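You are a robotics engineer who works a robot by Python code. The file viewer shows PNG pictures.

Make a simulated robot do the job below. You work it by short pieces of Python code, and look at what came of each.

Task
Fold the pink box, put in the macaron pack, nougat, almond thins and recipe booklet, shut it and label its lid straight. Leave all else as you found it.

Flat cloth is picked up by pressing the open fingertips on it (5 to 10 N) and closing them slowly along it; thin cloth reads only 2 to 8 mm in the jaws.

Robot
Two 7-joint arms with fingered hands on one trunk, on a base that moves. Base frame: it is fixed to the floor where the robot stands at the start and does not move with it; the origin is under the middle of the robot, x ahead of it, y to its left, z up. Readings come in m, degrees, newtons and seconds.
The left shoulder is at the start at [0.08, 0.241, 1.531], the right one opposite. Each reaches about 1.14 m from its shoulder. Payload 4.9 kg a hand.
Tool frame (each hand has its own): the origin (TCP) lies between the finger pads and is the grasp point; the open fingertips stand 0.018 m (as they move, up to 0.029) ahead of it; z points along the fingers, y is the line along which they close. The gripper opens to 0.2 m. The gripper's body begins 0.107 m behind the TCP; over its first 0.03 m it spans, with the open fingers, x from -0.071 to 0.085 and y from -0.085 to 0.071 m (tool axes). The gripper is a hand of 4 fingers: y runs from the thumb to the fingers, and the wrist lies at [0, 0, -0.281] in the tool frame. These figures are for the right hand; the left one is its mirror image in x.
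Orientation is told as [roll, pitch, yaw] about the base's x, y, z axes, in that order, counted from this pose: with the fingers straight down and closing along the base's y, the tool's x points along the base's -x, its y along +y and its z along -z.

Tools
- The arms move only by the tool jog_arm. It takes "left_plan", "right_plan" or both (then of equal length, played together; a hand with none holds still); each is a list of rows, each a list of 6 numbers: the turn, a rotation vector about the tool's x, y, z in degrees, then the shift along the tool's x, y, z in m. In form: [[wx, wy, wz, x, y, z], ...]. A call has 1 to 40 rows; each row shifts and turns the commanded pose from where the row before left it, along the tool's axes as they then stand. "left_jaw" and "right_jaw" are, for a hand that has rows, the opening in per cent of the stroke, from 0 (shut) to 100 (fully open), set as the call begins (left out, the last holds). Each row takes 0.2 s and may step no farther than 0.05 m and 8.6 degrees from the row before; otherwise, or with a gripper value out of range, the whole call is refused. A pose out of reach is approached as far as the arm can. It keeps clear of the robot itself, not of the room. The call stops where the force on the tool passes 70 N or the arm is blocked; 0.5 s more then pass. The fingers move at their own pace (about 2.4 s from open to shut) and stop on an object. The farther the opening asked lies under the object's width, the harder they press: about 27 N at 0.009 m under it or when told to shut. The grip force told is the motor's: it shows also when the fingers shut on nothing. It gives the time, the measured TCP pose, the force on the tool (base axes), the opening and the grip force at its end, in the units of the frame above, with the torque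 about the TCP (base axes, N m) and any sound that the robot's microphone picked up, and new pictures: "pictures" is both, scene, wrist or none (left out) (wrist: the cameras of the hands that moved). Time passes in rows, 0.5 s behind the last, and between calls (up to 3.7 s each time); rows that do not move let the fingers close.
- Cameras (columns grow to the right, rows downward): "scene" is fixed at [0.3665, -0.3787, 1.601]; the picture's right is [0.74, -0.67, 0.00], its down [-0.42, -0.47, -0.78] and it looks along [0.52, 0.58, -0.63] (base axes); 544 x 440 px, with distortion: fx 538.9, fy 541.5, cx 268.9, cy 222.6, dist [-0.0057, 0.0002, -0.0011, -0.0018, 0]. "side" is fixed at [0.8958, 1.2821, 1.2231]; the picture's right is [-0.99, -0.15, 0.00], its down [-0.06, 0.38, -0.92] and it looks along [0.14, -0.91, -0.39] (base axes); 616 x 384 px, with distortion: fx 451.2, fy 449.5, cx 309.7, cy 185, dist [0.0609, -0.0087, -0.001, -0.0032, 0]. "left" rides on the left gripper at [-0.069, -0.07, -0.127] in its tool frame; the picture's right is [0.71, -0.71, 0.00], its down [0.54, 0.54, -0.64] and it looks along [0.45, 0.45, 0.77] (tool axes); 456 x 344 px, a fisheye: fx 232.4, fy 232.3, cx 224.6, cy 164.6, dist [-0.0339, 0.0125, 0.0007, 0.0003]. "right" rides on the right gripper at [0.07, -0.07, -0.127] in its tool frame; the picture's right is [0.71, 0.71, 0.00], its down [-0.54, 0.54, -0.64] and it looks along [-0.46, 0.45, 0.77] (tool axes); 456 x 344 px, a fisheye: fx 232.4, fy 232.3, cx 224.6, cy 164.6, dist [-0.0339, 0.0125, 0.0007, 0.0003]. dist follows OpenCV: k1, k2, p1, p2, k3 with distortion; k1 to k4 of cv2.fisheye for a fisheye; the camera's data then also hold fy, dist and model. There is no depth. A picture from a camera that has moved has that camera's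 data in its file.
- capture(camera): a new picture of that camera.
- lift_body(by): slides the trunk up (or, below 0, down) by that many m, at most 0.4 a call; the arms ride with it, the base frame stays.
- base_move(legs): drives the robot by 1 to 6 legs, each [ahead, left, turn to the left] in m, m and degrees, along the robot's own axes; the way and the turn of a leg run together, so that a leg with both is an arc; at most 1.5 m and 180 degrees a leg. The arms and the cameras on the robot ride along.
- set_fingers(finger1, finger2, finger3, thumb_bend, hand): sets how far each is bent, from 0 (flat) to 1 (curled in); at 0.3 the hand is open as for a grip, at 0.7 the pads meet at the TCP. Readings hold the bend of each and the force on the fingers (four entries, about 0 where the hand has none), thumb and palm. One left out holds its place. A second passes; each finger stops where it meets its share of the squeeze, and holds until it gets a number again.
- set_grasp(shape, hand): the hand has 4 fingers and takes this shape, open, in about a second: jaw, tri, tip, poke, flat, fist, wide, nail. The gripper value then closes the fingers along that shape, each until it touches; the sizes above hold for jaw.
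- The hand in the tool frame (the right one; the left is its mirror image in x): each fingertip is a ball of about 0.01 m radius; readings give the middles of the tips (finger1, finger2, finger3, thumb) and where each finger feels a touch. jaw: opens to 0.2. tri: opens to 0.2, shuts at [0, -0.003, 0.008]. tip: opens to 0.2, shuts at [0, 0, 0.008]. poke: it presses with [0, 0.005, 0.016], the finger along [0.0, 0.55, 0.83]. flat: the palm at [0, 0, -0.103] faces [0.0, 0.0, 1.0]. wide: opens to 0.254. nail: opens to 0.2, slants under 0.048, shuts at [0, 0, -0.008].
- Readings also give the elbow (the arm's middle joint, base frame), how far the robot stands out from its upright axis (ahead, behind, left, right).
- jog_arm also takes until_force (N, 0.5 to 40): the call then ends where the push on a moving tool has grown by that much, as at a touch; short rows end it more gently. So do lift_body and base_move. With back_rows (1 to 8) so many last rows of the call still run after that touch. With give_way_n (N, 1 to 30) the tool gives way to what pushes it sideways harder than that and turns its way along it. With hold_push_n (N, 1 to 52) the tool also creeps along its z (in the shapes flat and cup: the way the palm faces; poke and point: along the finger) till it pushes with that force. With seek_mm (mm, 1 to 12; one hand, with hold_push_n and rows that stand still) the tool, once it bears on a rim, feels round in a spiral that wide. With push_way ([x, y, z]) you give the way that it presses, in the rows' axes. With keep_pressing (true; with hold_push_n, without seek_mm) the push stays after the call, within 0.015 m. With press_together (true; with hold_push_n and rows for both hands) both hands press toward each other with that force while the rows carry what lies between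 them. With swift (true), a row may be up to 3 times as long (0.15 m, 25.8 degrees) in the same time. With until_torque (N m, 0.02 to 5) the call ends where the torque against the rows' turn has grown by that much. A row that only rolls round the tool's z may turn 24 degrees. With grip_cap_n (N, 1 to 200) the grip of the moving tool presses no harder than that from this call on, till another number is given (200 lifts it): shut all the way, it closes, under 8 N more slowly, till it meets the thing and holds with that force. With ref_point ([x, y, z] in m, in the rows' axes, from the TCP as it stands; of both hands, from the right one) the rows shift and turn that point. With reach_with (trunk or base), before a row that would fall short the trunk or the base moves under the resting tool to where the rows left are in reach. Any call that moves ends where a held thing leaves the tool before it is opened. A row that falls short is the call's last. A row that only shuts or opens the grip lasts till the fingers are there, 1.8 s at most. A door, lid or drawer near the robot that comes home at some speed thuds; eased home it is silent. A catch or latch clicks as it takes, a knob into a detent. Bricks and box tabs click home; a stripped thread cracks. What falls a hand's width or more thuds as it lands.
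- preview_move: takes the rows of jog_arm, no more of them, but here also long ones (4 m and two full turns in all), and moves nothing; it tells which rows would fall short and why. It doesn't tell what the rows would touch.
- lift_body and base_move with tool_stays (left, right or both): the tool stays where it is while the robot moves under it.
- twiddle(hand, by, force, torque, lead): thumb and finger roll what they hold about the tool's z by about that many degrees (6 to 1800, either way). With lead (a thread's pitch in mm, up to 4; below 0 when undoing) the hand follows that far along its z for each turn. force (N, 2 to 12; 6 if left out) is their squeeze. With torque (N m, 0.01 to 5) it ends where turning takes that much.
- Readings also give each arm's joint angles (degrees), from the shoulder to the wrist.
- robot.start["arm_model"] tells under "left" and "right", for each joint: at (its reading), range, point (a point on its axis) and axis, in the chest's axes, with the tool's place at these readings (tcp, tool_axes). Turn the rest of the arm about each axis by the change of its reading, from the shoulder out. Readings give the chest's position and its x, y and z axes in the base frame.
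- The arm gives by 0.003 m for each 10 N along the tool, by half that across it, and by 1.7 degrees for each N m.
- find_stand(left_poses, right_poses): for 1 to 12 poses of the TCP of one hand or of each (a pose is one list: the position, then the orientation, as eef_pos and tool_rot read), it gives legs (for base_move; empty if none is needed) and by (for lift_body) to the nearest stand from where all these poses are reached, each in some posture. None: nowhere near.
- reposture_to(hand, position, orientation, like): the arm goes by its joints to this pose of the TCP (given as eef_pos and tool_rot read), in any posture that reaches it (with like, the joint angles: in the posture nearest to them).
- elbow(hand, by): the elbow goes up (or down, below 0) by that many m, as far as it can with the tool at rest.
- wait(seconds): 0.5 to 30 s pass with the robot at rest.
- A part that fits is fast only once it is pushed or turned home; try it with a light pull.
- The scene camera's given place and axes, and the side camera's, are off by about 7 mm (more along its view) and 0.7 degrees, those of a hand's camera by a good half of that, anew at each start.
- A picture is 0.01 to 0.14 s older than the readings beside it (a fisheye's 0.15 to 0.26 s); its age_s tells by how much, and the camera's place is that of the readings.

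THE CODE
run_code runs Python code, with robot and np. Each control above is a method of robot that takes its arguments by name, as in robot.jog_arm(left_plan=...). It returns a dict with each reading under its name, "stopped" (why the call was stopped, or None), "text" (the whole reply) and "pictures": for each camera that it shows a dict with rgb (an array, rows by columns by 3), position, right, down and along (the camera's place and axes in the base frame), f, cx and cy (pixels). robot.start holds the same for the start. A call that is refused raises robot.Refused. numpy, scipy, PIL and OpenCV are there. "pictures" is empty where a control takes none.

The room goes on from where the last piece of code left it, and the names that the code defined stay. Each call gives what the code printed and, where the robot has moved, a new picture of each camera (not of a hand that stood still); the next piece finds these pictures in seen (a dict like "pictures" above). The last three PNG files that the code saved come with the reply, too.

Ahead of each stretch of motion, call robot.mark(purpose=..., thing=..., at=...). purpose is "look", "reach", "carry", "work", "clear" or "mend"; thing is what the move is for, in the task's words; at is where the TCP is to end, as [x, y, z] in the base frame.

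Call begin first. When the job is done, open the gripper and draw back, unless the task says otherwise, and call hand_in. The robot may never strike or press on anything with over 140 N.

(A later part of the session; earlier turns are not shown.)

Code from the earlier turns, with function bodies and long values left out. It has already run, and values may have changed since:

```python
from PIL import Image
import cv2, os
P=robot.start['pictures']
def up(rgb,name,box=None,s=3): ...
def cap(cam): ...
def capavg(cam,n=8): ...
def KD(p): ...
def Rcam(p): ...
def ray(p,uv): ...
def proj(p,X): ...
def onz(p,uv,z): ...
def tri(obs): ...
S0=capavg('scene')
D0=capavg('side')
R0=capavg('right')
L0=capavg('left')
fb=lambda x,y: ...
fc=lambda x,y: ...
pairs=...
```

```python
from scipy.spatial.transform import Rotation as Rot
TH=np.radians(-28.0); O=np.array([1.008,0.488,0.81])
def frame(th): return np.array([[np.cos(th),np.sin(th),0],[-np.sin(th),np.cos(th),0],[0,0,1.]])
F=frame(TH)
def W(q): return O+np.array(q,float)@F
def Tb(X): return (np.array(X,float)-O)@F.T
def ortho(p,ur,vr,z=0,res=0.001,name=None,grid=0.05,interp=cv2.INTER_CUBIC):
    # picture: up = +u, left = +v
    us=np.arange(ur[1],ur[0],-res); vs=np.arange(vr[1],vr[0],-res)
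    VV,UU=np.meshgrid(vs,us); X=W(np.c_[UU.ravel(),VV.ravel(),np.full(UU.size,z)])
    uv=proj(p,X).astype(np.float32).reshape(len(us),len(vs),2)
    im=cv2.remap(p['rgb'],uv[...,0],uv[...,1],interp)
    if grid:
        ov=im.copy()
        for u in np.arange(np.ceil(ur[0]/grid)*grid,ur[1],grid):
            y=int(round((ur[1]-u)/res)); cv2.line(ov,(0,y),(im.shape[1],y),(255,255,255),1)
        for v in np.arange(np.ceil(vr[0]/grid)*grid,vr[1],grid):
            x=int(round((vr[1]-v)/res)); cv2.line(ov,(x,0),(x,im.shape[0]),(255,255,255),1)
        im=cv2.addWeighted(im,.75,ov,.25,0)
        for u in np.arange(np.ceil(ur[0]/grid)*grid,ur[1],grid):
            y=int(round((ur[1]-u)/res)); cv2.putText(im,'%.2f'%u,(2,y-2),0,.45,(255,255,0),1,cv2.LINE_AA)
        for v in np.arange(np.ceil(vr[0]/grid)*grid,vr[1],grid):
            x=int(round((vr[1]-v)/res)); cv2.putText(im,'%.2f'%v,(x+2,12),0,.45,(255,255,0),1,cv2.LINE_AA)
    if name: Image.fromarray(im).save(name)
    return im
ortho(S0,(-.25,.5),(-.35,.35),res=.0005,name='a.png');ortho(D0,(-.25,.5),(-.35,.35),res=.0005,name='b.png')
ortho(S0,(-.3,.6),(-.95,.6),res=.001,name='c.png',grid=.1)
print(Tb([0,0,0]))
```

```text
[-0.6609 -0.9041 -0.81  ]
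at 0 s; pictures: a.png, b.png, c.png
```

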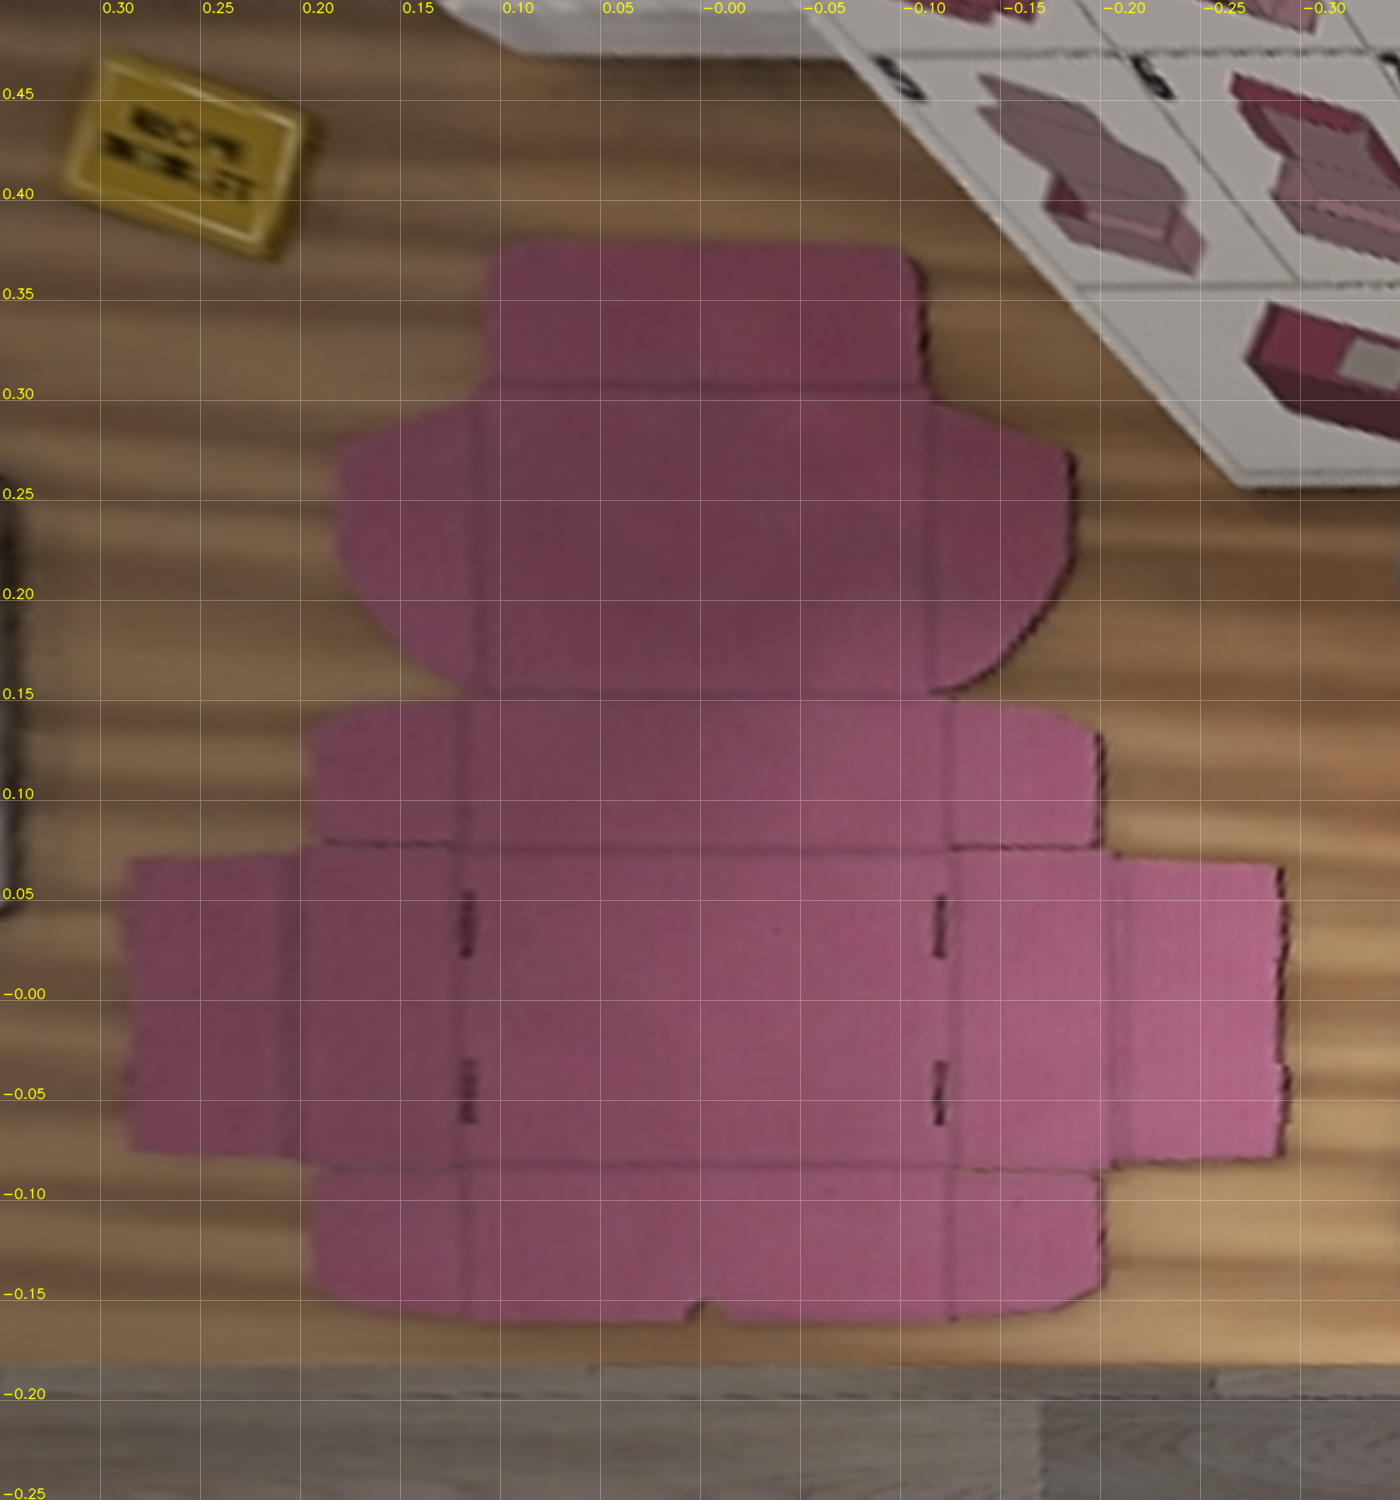

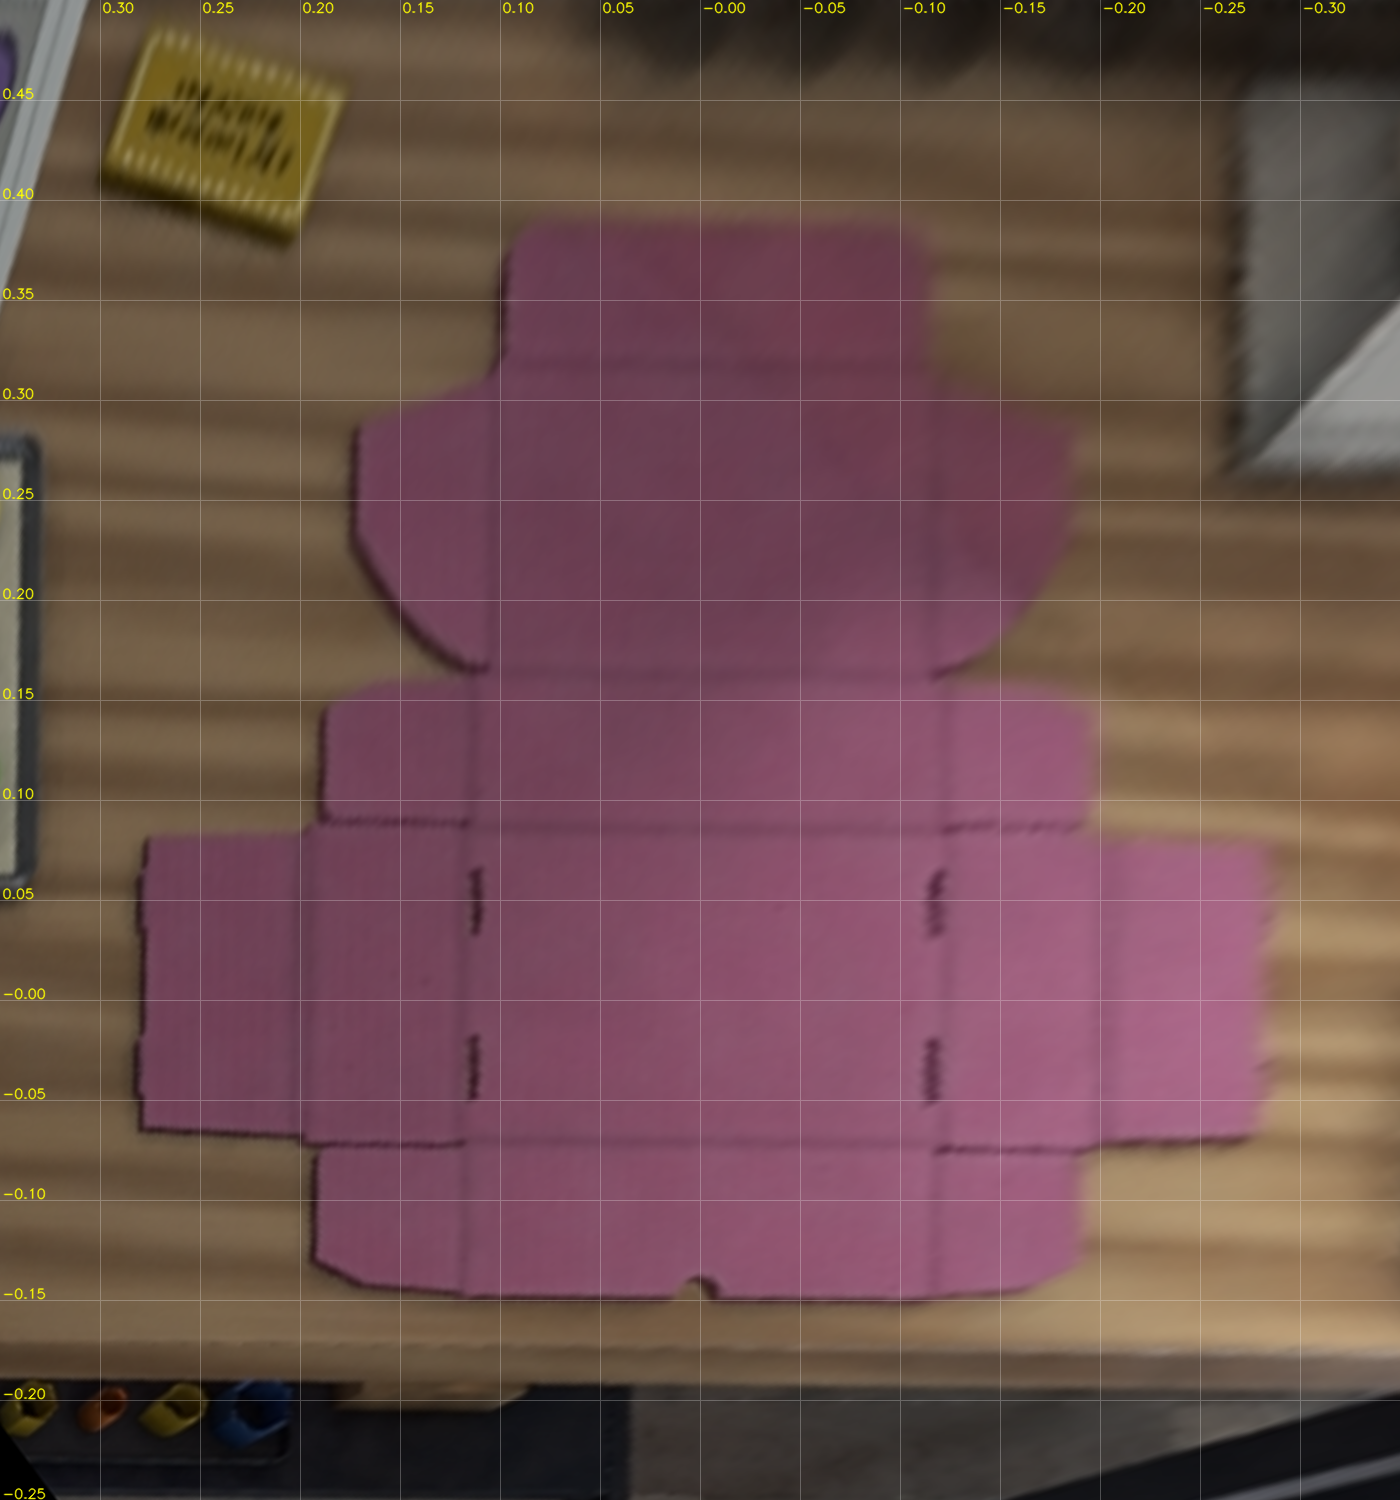

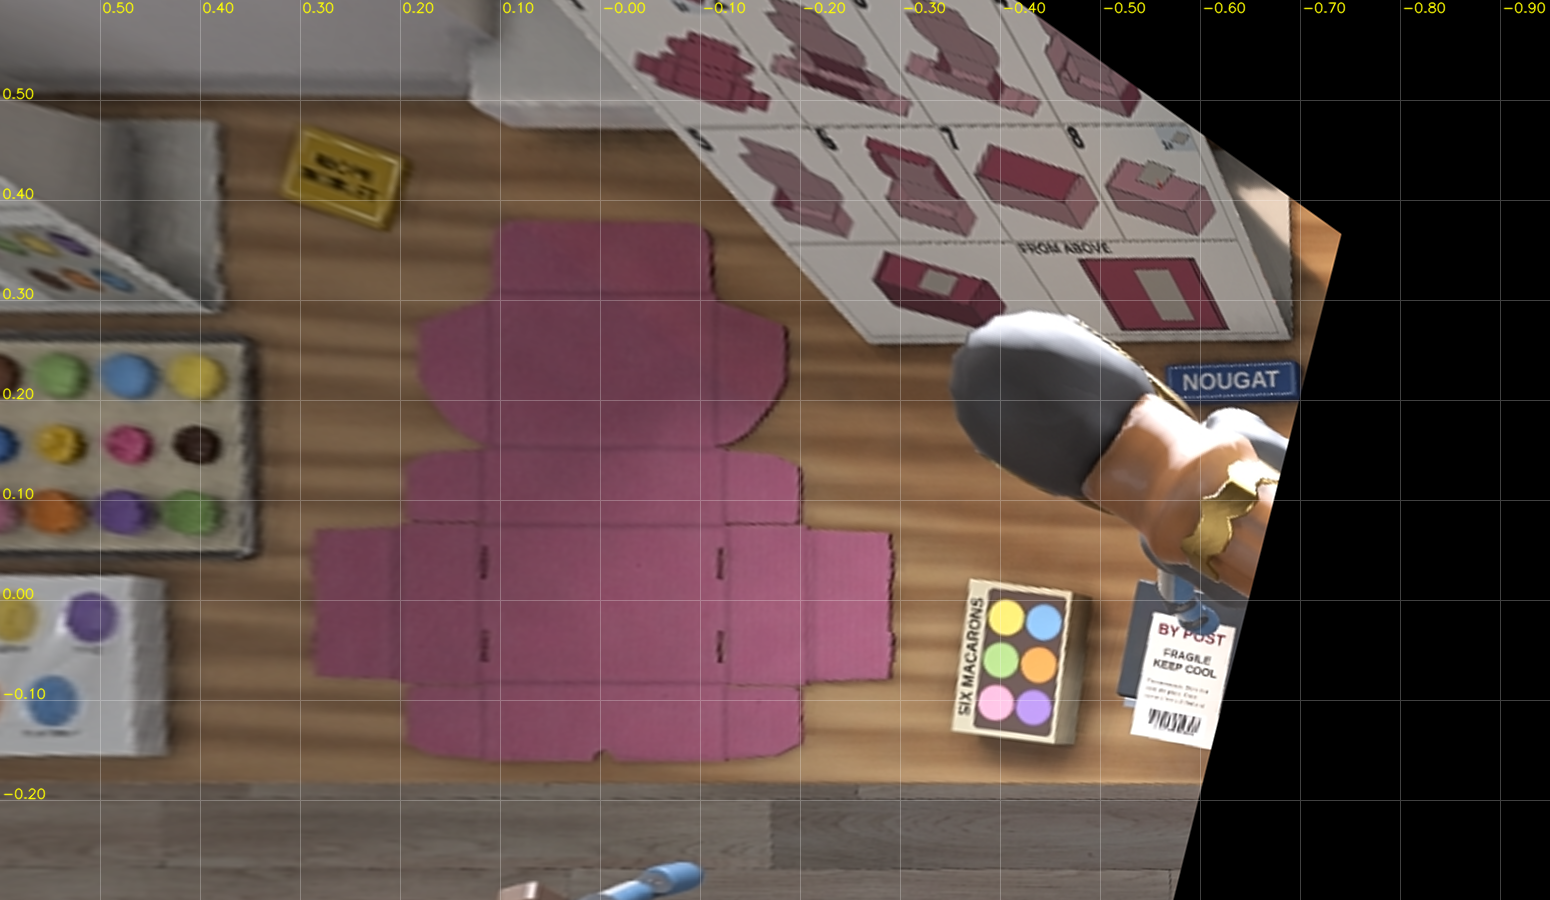

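```python
f3=lambda x,y:((x+.5)/3-.5,(y+.5)/3-.5)
f25=lambda x,y:((x+.5)/2.5-.5,(y+.5)/2.5-.5)
TL,e=tri([(S0,f3(1360,429)),(D0,f25(629,144))]);print(Tb(TL),e)
BL,e=tri([(S0,f3(1099,766)),(D0,f25(742,395))]);print(Tb(BL),e)
BRt,e=tri([(S0,f3(1405,1279)),(D0,f25(927,322))]);print(Tb(BRt),e)
def plane(p,o,a,b,w,h,name):
    A,B=np.meshgrid(np.linspace(0,1,w),np.linspace(0,1,h))
    X=o+A.ravel()[:,None]*a+B.ravel()[:,None]*b
    uv=proj(p,X).astype(np.float32).reshape(h,w,2)
    im=cv2.remap(p['rgb'],uv[...,0],uv[...,1],cv2.INTER_LANCZOS4); Image.fromarray(im).save(name)
plane(S0,TL,BRt-BL,BL-TL,1600,1200,'a.png')
plane(D0,TL,BRt-BL,BL-TL,1600,1200,'b.png')
up(D0['rgb'],'c.png',(380,100,520,190),10)
```

```text
[ 0.4097 -0.2683  0.2579] [0.0016484926852745373, 0.0016484926852745102]
[ 0.2596 -0.2711  0.0017] [0.002713809812199493, 0.002713809812199433]
[ 0.2669 -0.6876 -0.0073] [0.0002352287017914923, 0.00023522870179153028]
at 0 s; pictures: a.png, b.png, c.png
```

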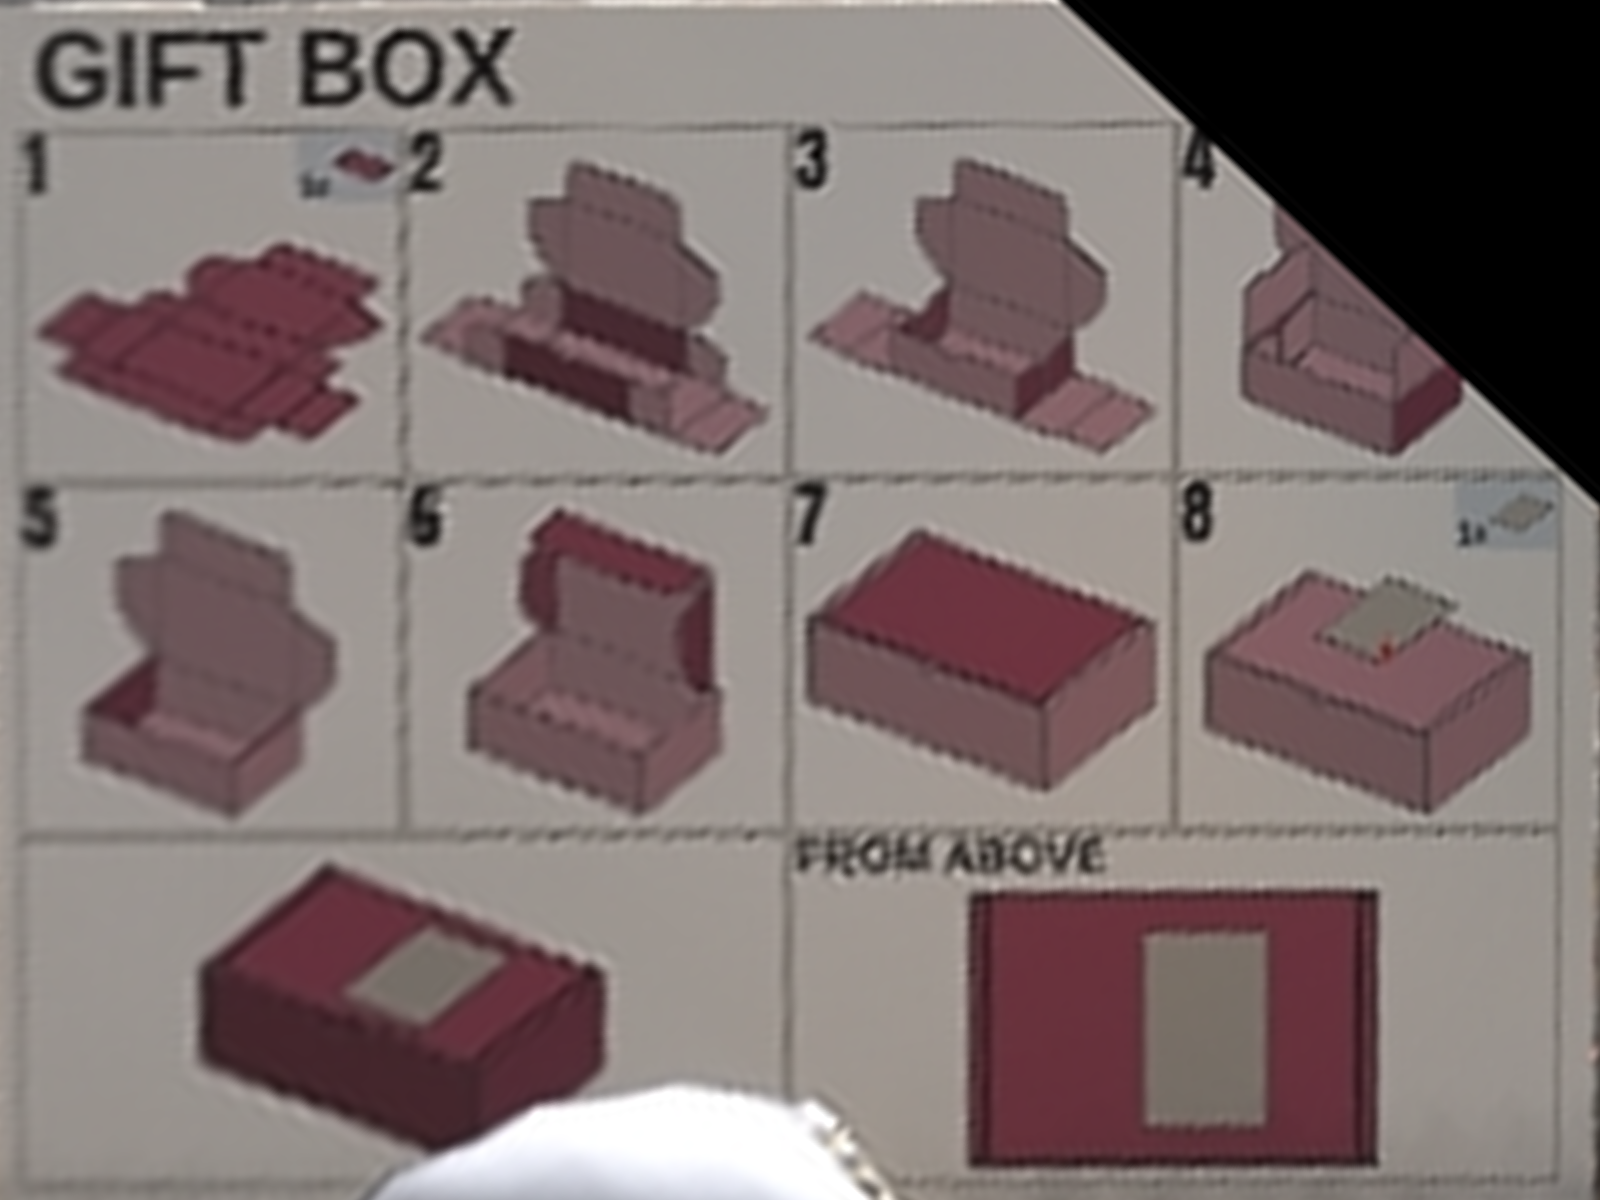

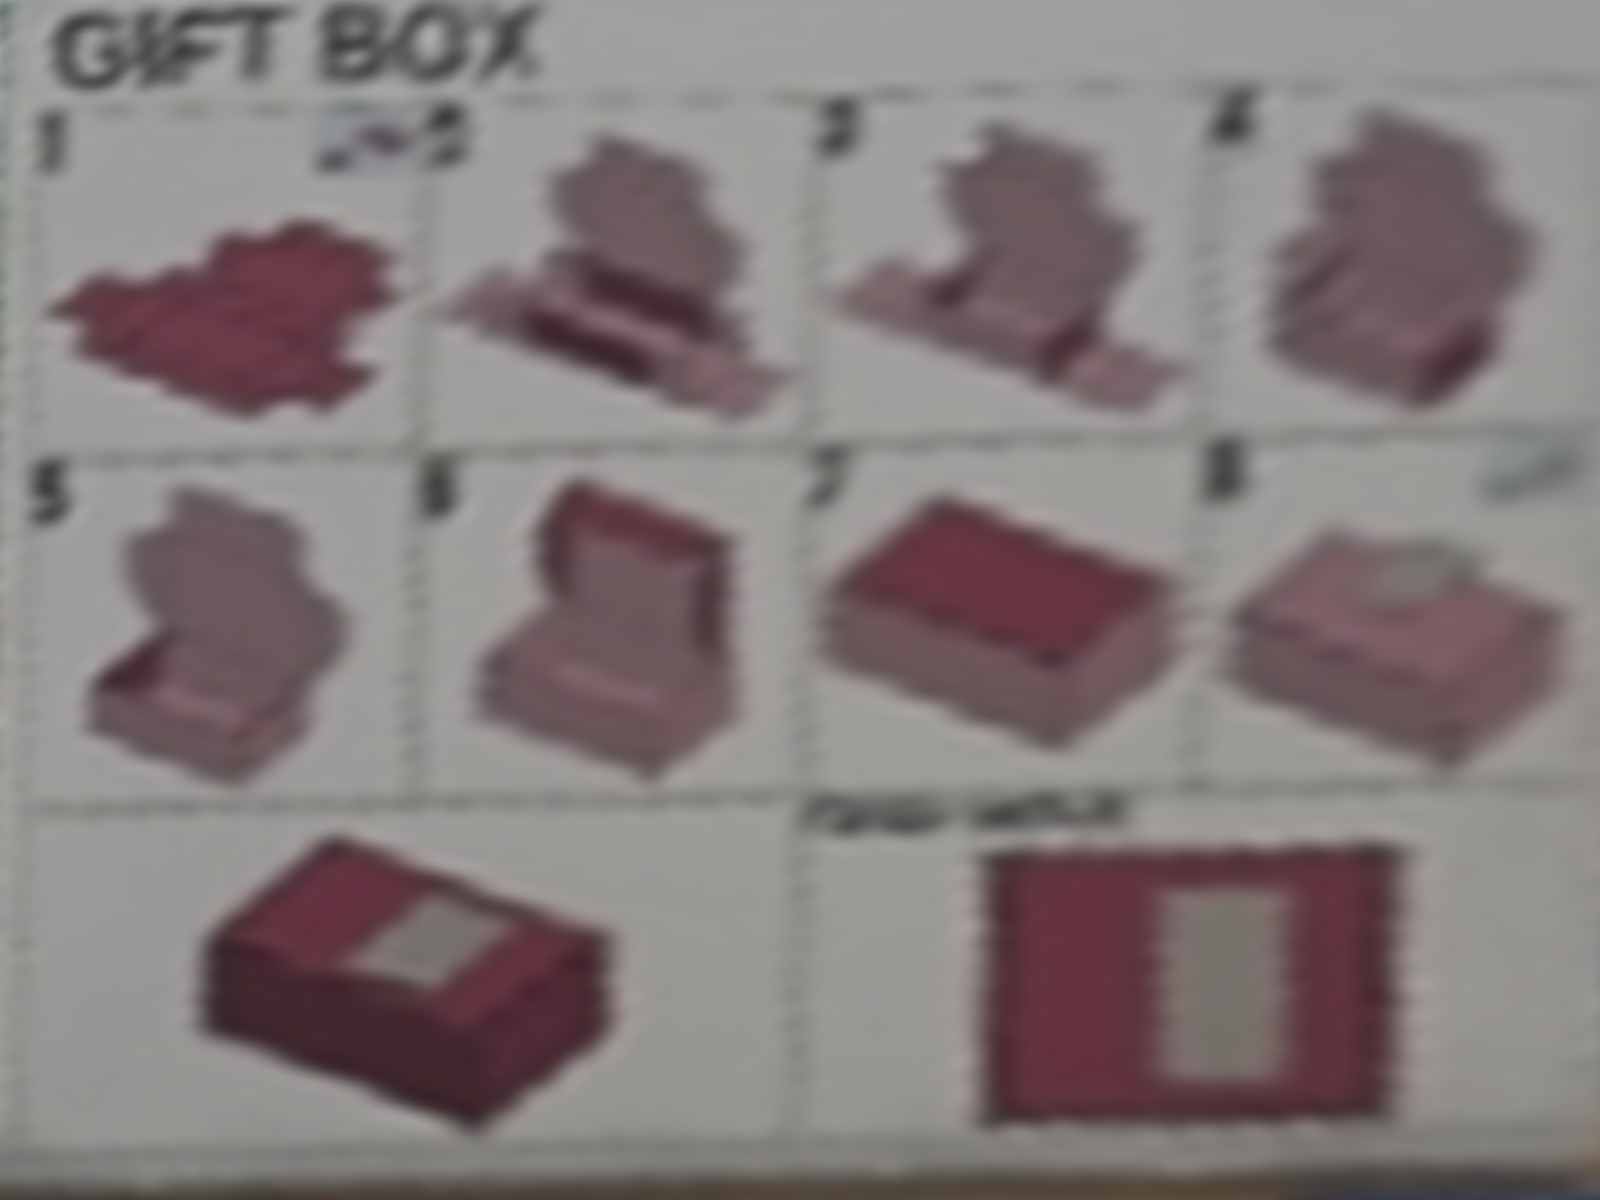

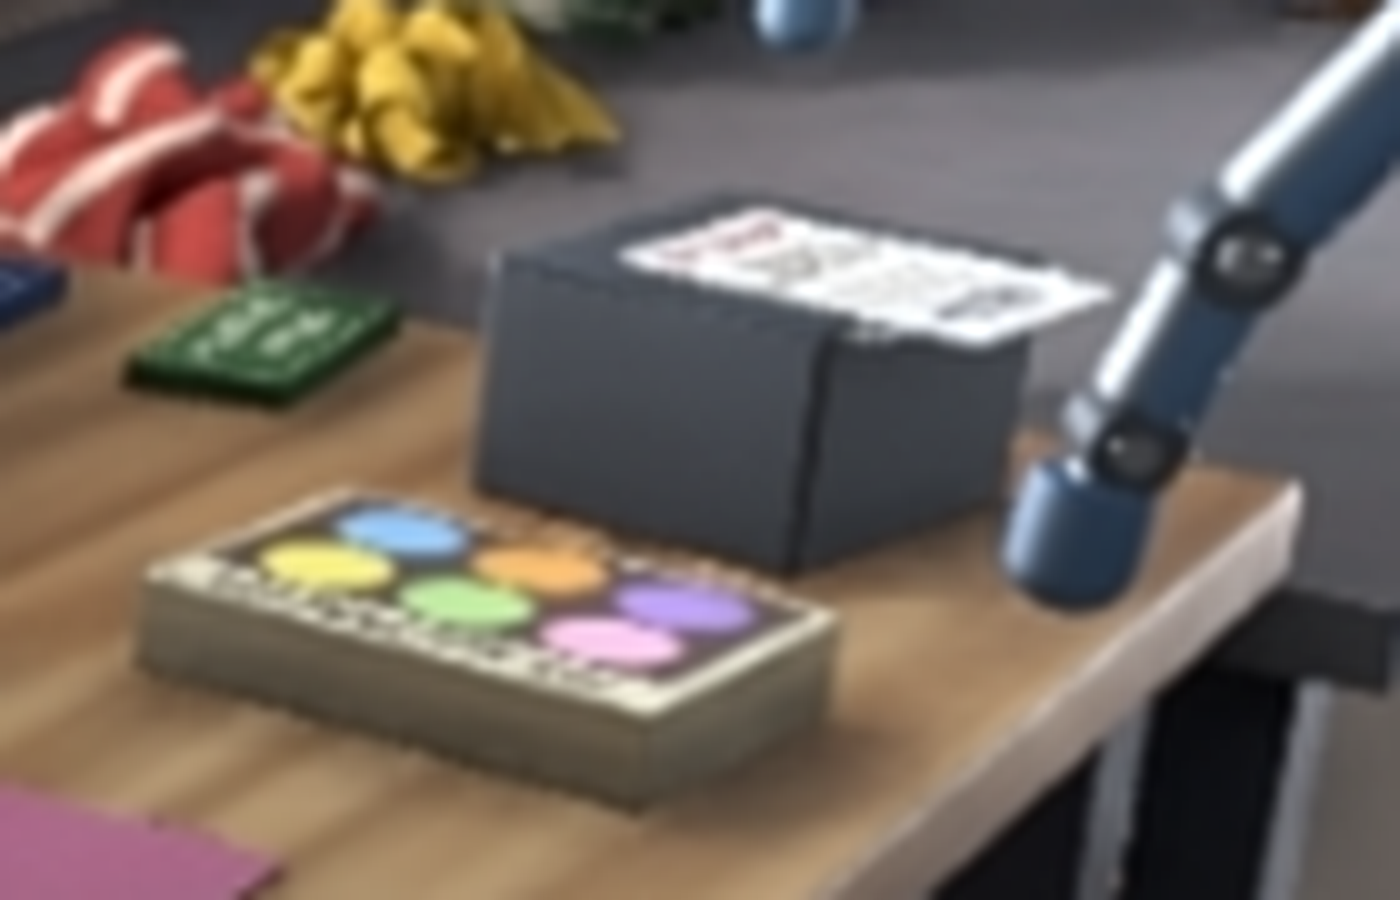

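```python
def ortho_safe(p,ur,vr,z,res,name,grid):
    im=ortho(p,ur,vr,z=z,res=res,name=None,grid=grid)
    Image.fromarray(im).save(name)
up(L0['rgb'],'a.png',None,3)
ortho_safe(L0,(-1.6,.3),(-1.4,1.0),-.81,.002,'b.png',.2)
ortho_safe(D0,(-1.6,.6),(-1.8,.6),-.81,.002,'c.png',.2)
print(Tb(L0['position']),Tb(D0['position']),Tb(S0['position']))
print([m for m in dir(robot) if not m.startswith('_')])
```

```text
[-0.2618 -0.3281  0.2564] [-0.4719  0.6485  0.4131] [-0.1595 -1.0664  0.791 ]
['Refused', 'start']
at 0 s; pictures: a.png, b.png, c.png
```

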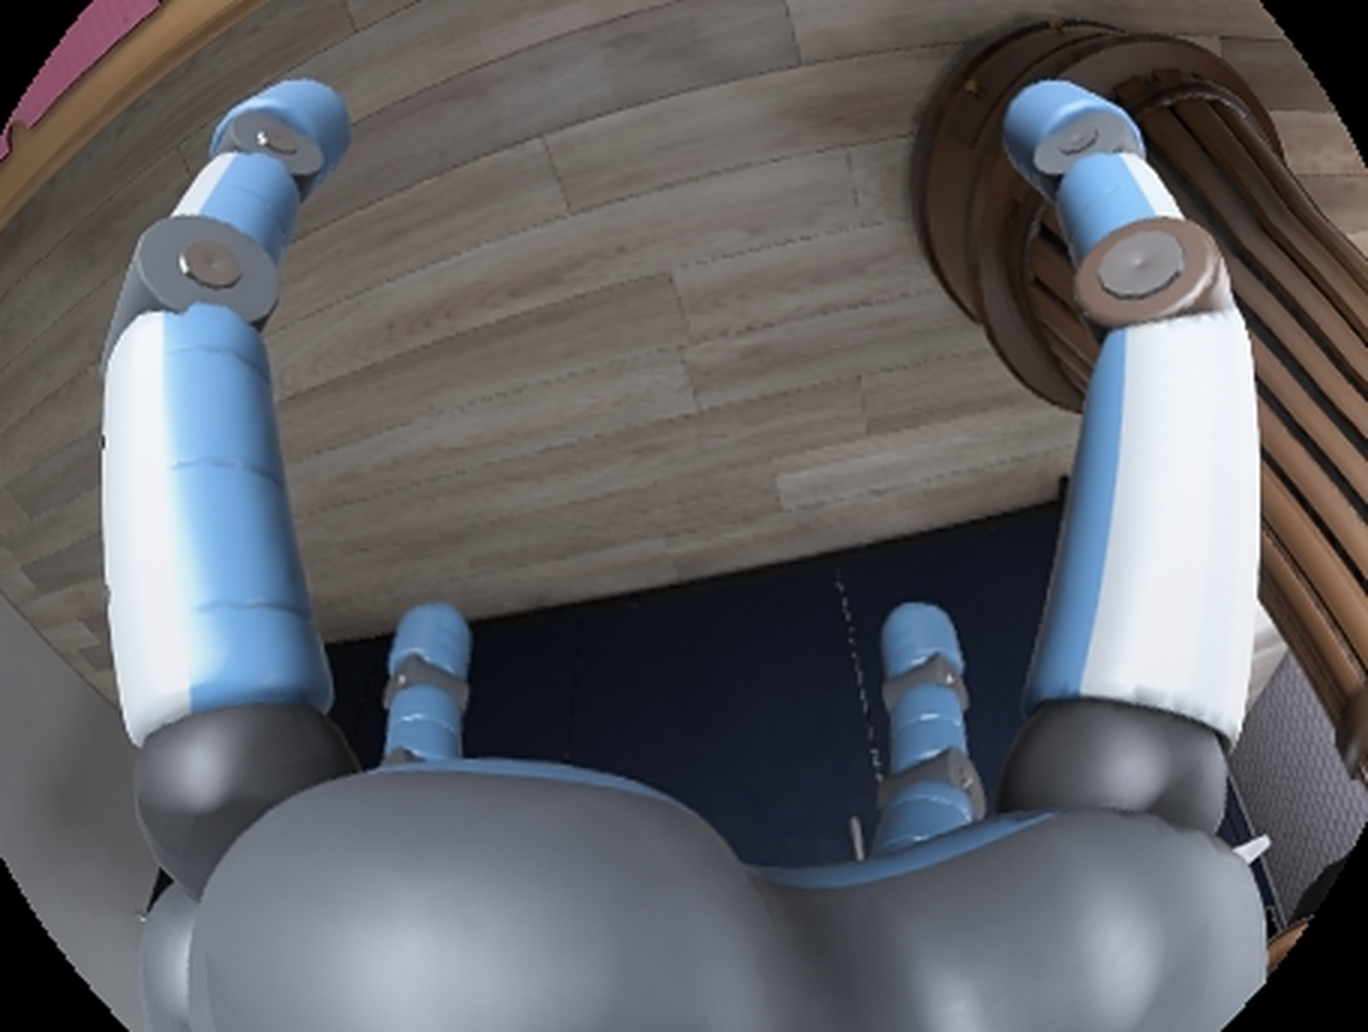

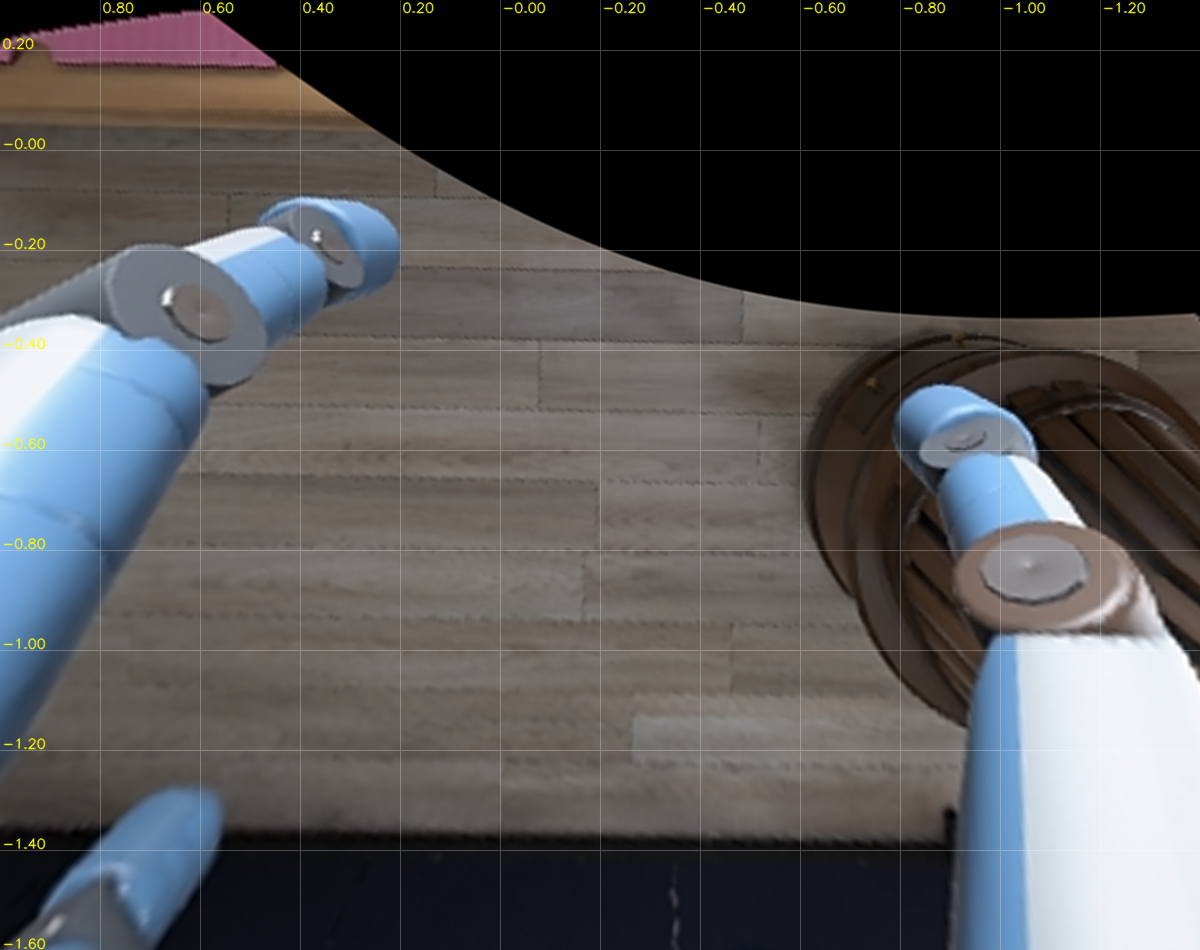

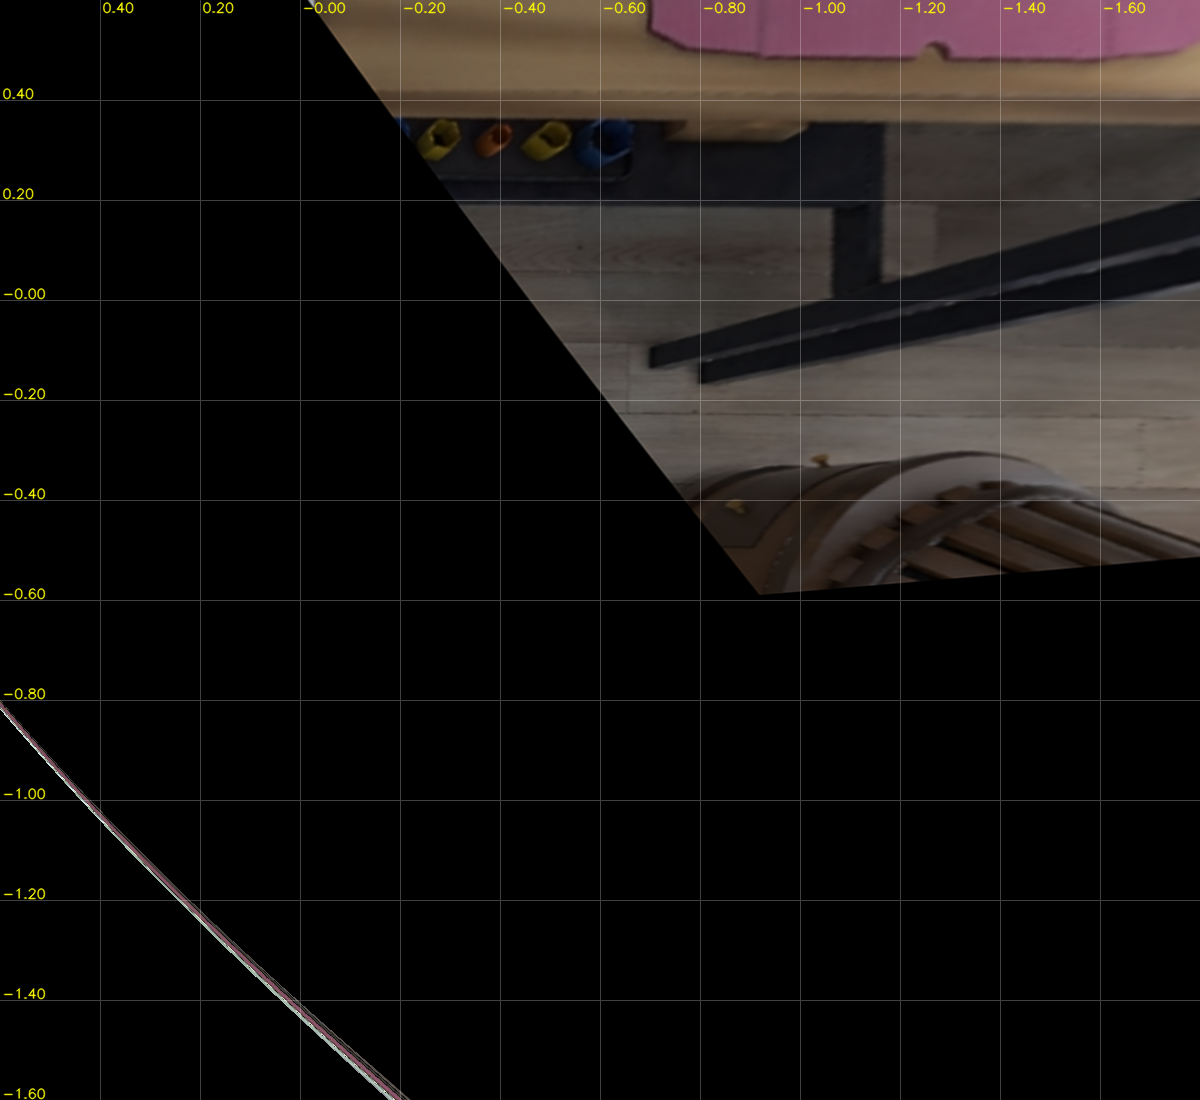

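```python
R0m=np.diag([-1.,1,-1])
def rot2R(rpy): return Rot.from_euler('xyz',rpy,degrees=True).as_matrix()@R0m
def R2rot(R): return Rot.from_matrix(R@R0m).as_euler('xyz',degrees=True)
ST=dict(robot.start)
def pose(h,st=None):
    st=st or ST
    return np.array(st[h+'_eef_pos'],float),rot2R(st[h+'_tool_rot'])
def tpose(h,st=None):
    p,R=pose(h,st); return Tb(p),F@R
def RT(yaw,*turns):
    # tool axes in the table frame: fingers down, yawed, then turned about table axes
    R=Rot.from_euler('z',yaw,degrees=True).as_matrix()@R0m
    for ax,a in turns: R=Rot.from_euler({'u':'x','v':'y','z':'z'}[ax],a,degrees=True).as_matrix()@R
    return R
def PW(p,R): return [float(x) for x in np.r_[W(p),R2rot(F.T@R)]]
print(robot.find_stand(left_poses=[PW([0,.06,.02],RT(-90)),PW([0.43,.25,.02],RT(-90))],right_poses=[PW([-.16,-.03,.01],RT(-90)),PW([.2,-.63,.01],RT(-90))]))
# dispenser and goods
R3=lambda x,y:f3(x,y)
fz=lambda x,y:(380+(x+.5)/10-.5,100+(y+.5)/10-.5)
for k,ob in {'disp far-left top':[(S0,f3(890,1139)),(D0,fz(497,257))],'disp near-left top':[(S0,f3(686,1148)),(D0,fz(828,325))],
 'label near-left':[(S0,f3(622,1182)),(D0,fz(985,347))],'label far-left':[(S0,f3(841,1172)),(D0,fz(620,255))],
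 'mac far-left':[(S0,f3(819,925)),(D0,fz(145,575))],'mac near-left':[(S0,f3(583,940)),(D0,fz(645,715))],
 'mac near-right':[(S0,f3(586,1074)),(D0,fz(838,615))],'mac far-right':[(S0,f3(838,1049)),(D0,fz(345,490))]}.items():
    X,e=tri(ob);print(k,Tb(X),np.round(e,4))
def mark(S,name,pts,s=3,box=None):
    im=Image.fromarray(S['rgb']); x0,y0=(box[0],box[1]) if box else (0,0)
    if box: im=im.crop(box)
    im=np.array(im.resize((int(im.width*s),int(im.height*s)),Image.LANCZOS))
    for X in pts:
        u,v=proj(S,X); cv2.circle(im,(int(round((u-x0+.5)*s-.5)),int(round((v-y0+.5)*s-.5))),3,(255,0,0),-1)
    Image.fromarray(im).save(name)
def tips(h,st=None):
    st=st or ST; p,R=pose(h,st); return p+np.array(st[h+'_fingertips'])@R.T
allt=np.r_[tips('left'),tips('right')]
mark(S0,'a.png',allt);mark(D0,'b.png',allt,6,(400,0,616,200));mark(R0,'c.png',tips('right'))
```

```text
{'stopped': None, 'text': 'legs: [[0.675, 0.525, 0.0], [0.0, 0.0, -30.0]]\nby: -0.1', 'legs': [[0.675, 0.525, 0.0], [0.0, 0.0, -30.0]], 'by': -0.1, 'pictures': {}}
disp far-left top [ 0.011  -0.5809  0.0659] [0.005 0.005]
disp near-left top [-0.0934 -0.5616  0.0677] [0.0062 0.0062]
label near-left [-0.1305 -0.5732  0.0659] [0.0045 0.0045]
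label far-left [-0.0197 -0.5957  0.0683] [0.005 0.005]
mac far-left [ 0.0213 -0.3867  0.0207] [0.0042 0.0042]
mac near-left [-0.125  -0.3638  0.0216] [0.0054 0.0054]
mac near-right [-0.1366 -0.4656  0.0206] [0.0061 0.0061]
mac far-right [ 0.0088 -0.4838  0.0209] [0.005 0.005]
at 0 s; pictures: scene, side, a.png, b.png, c.png
```

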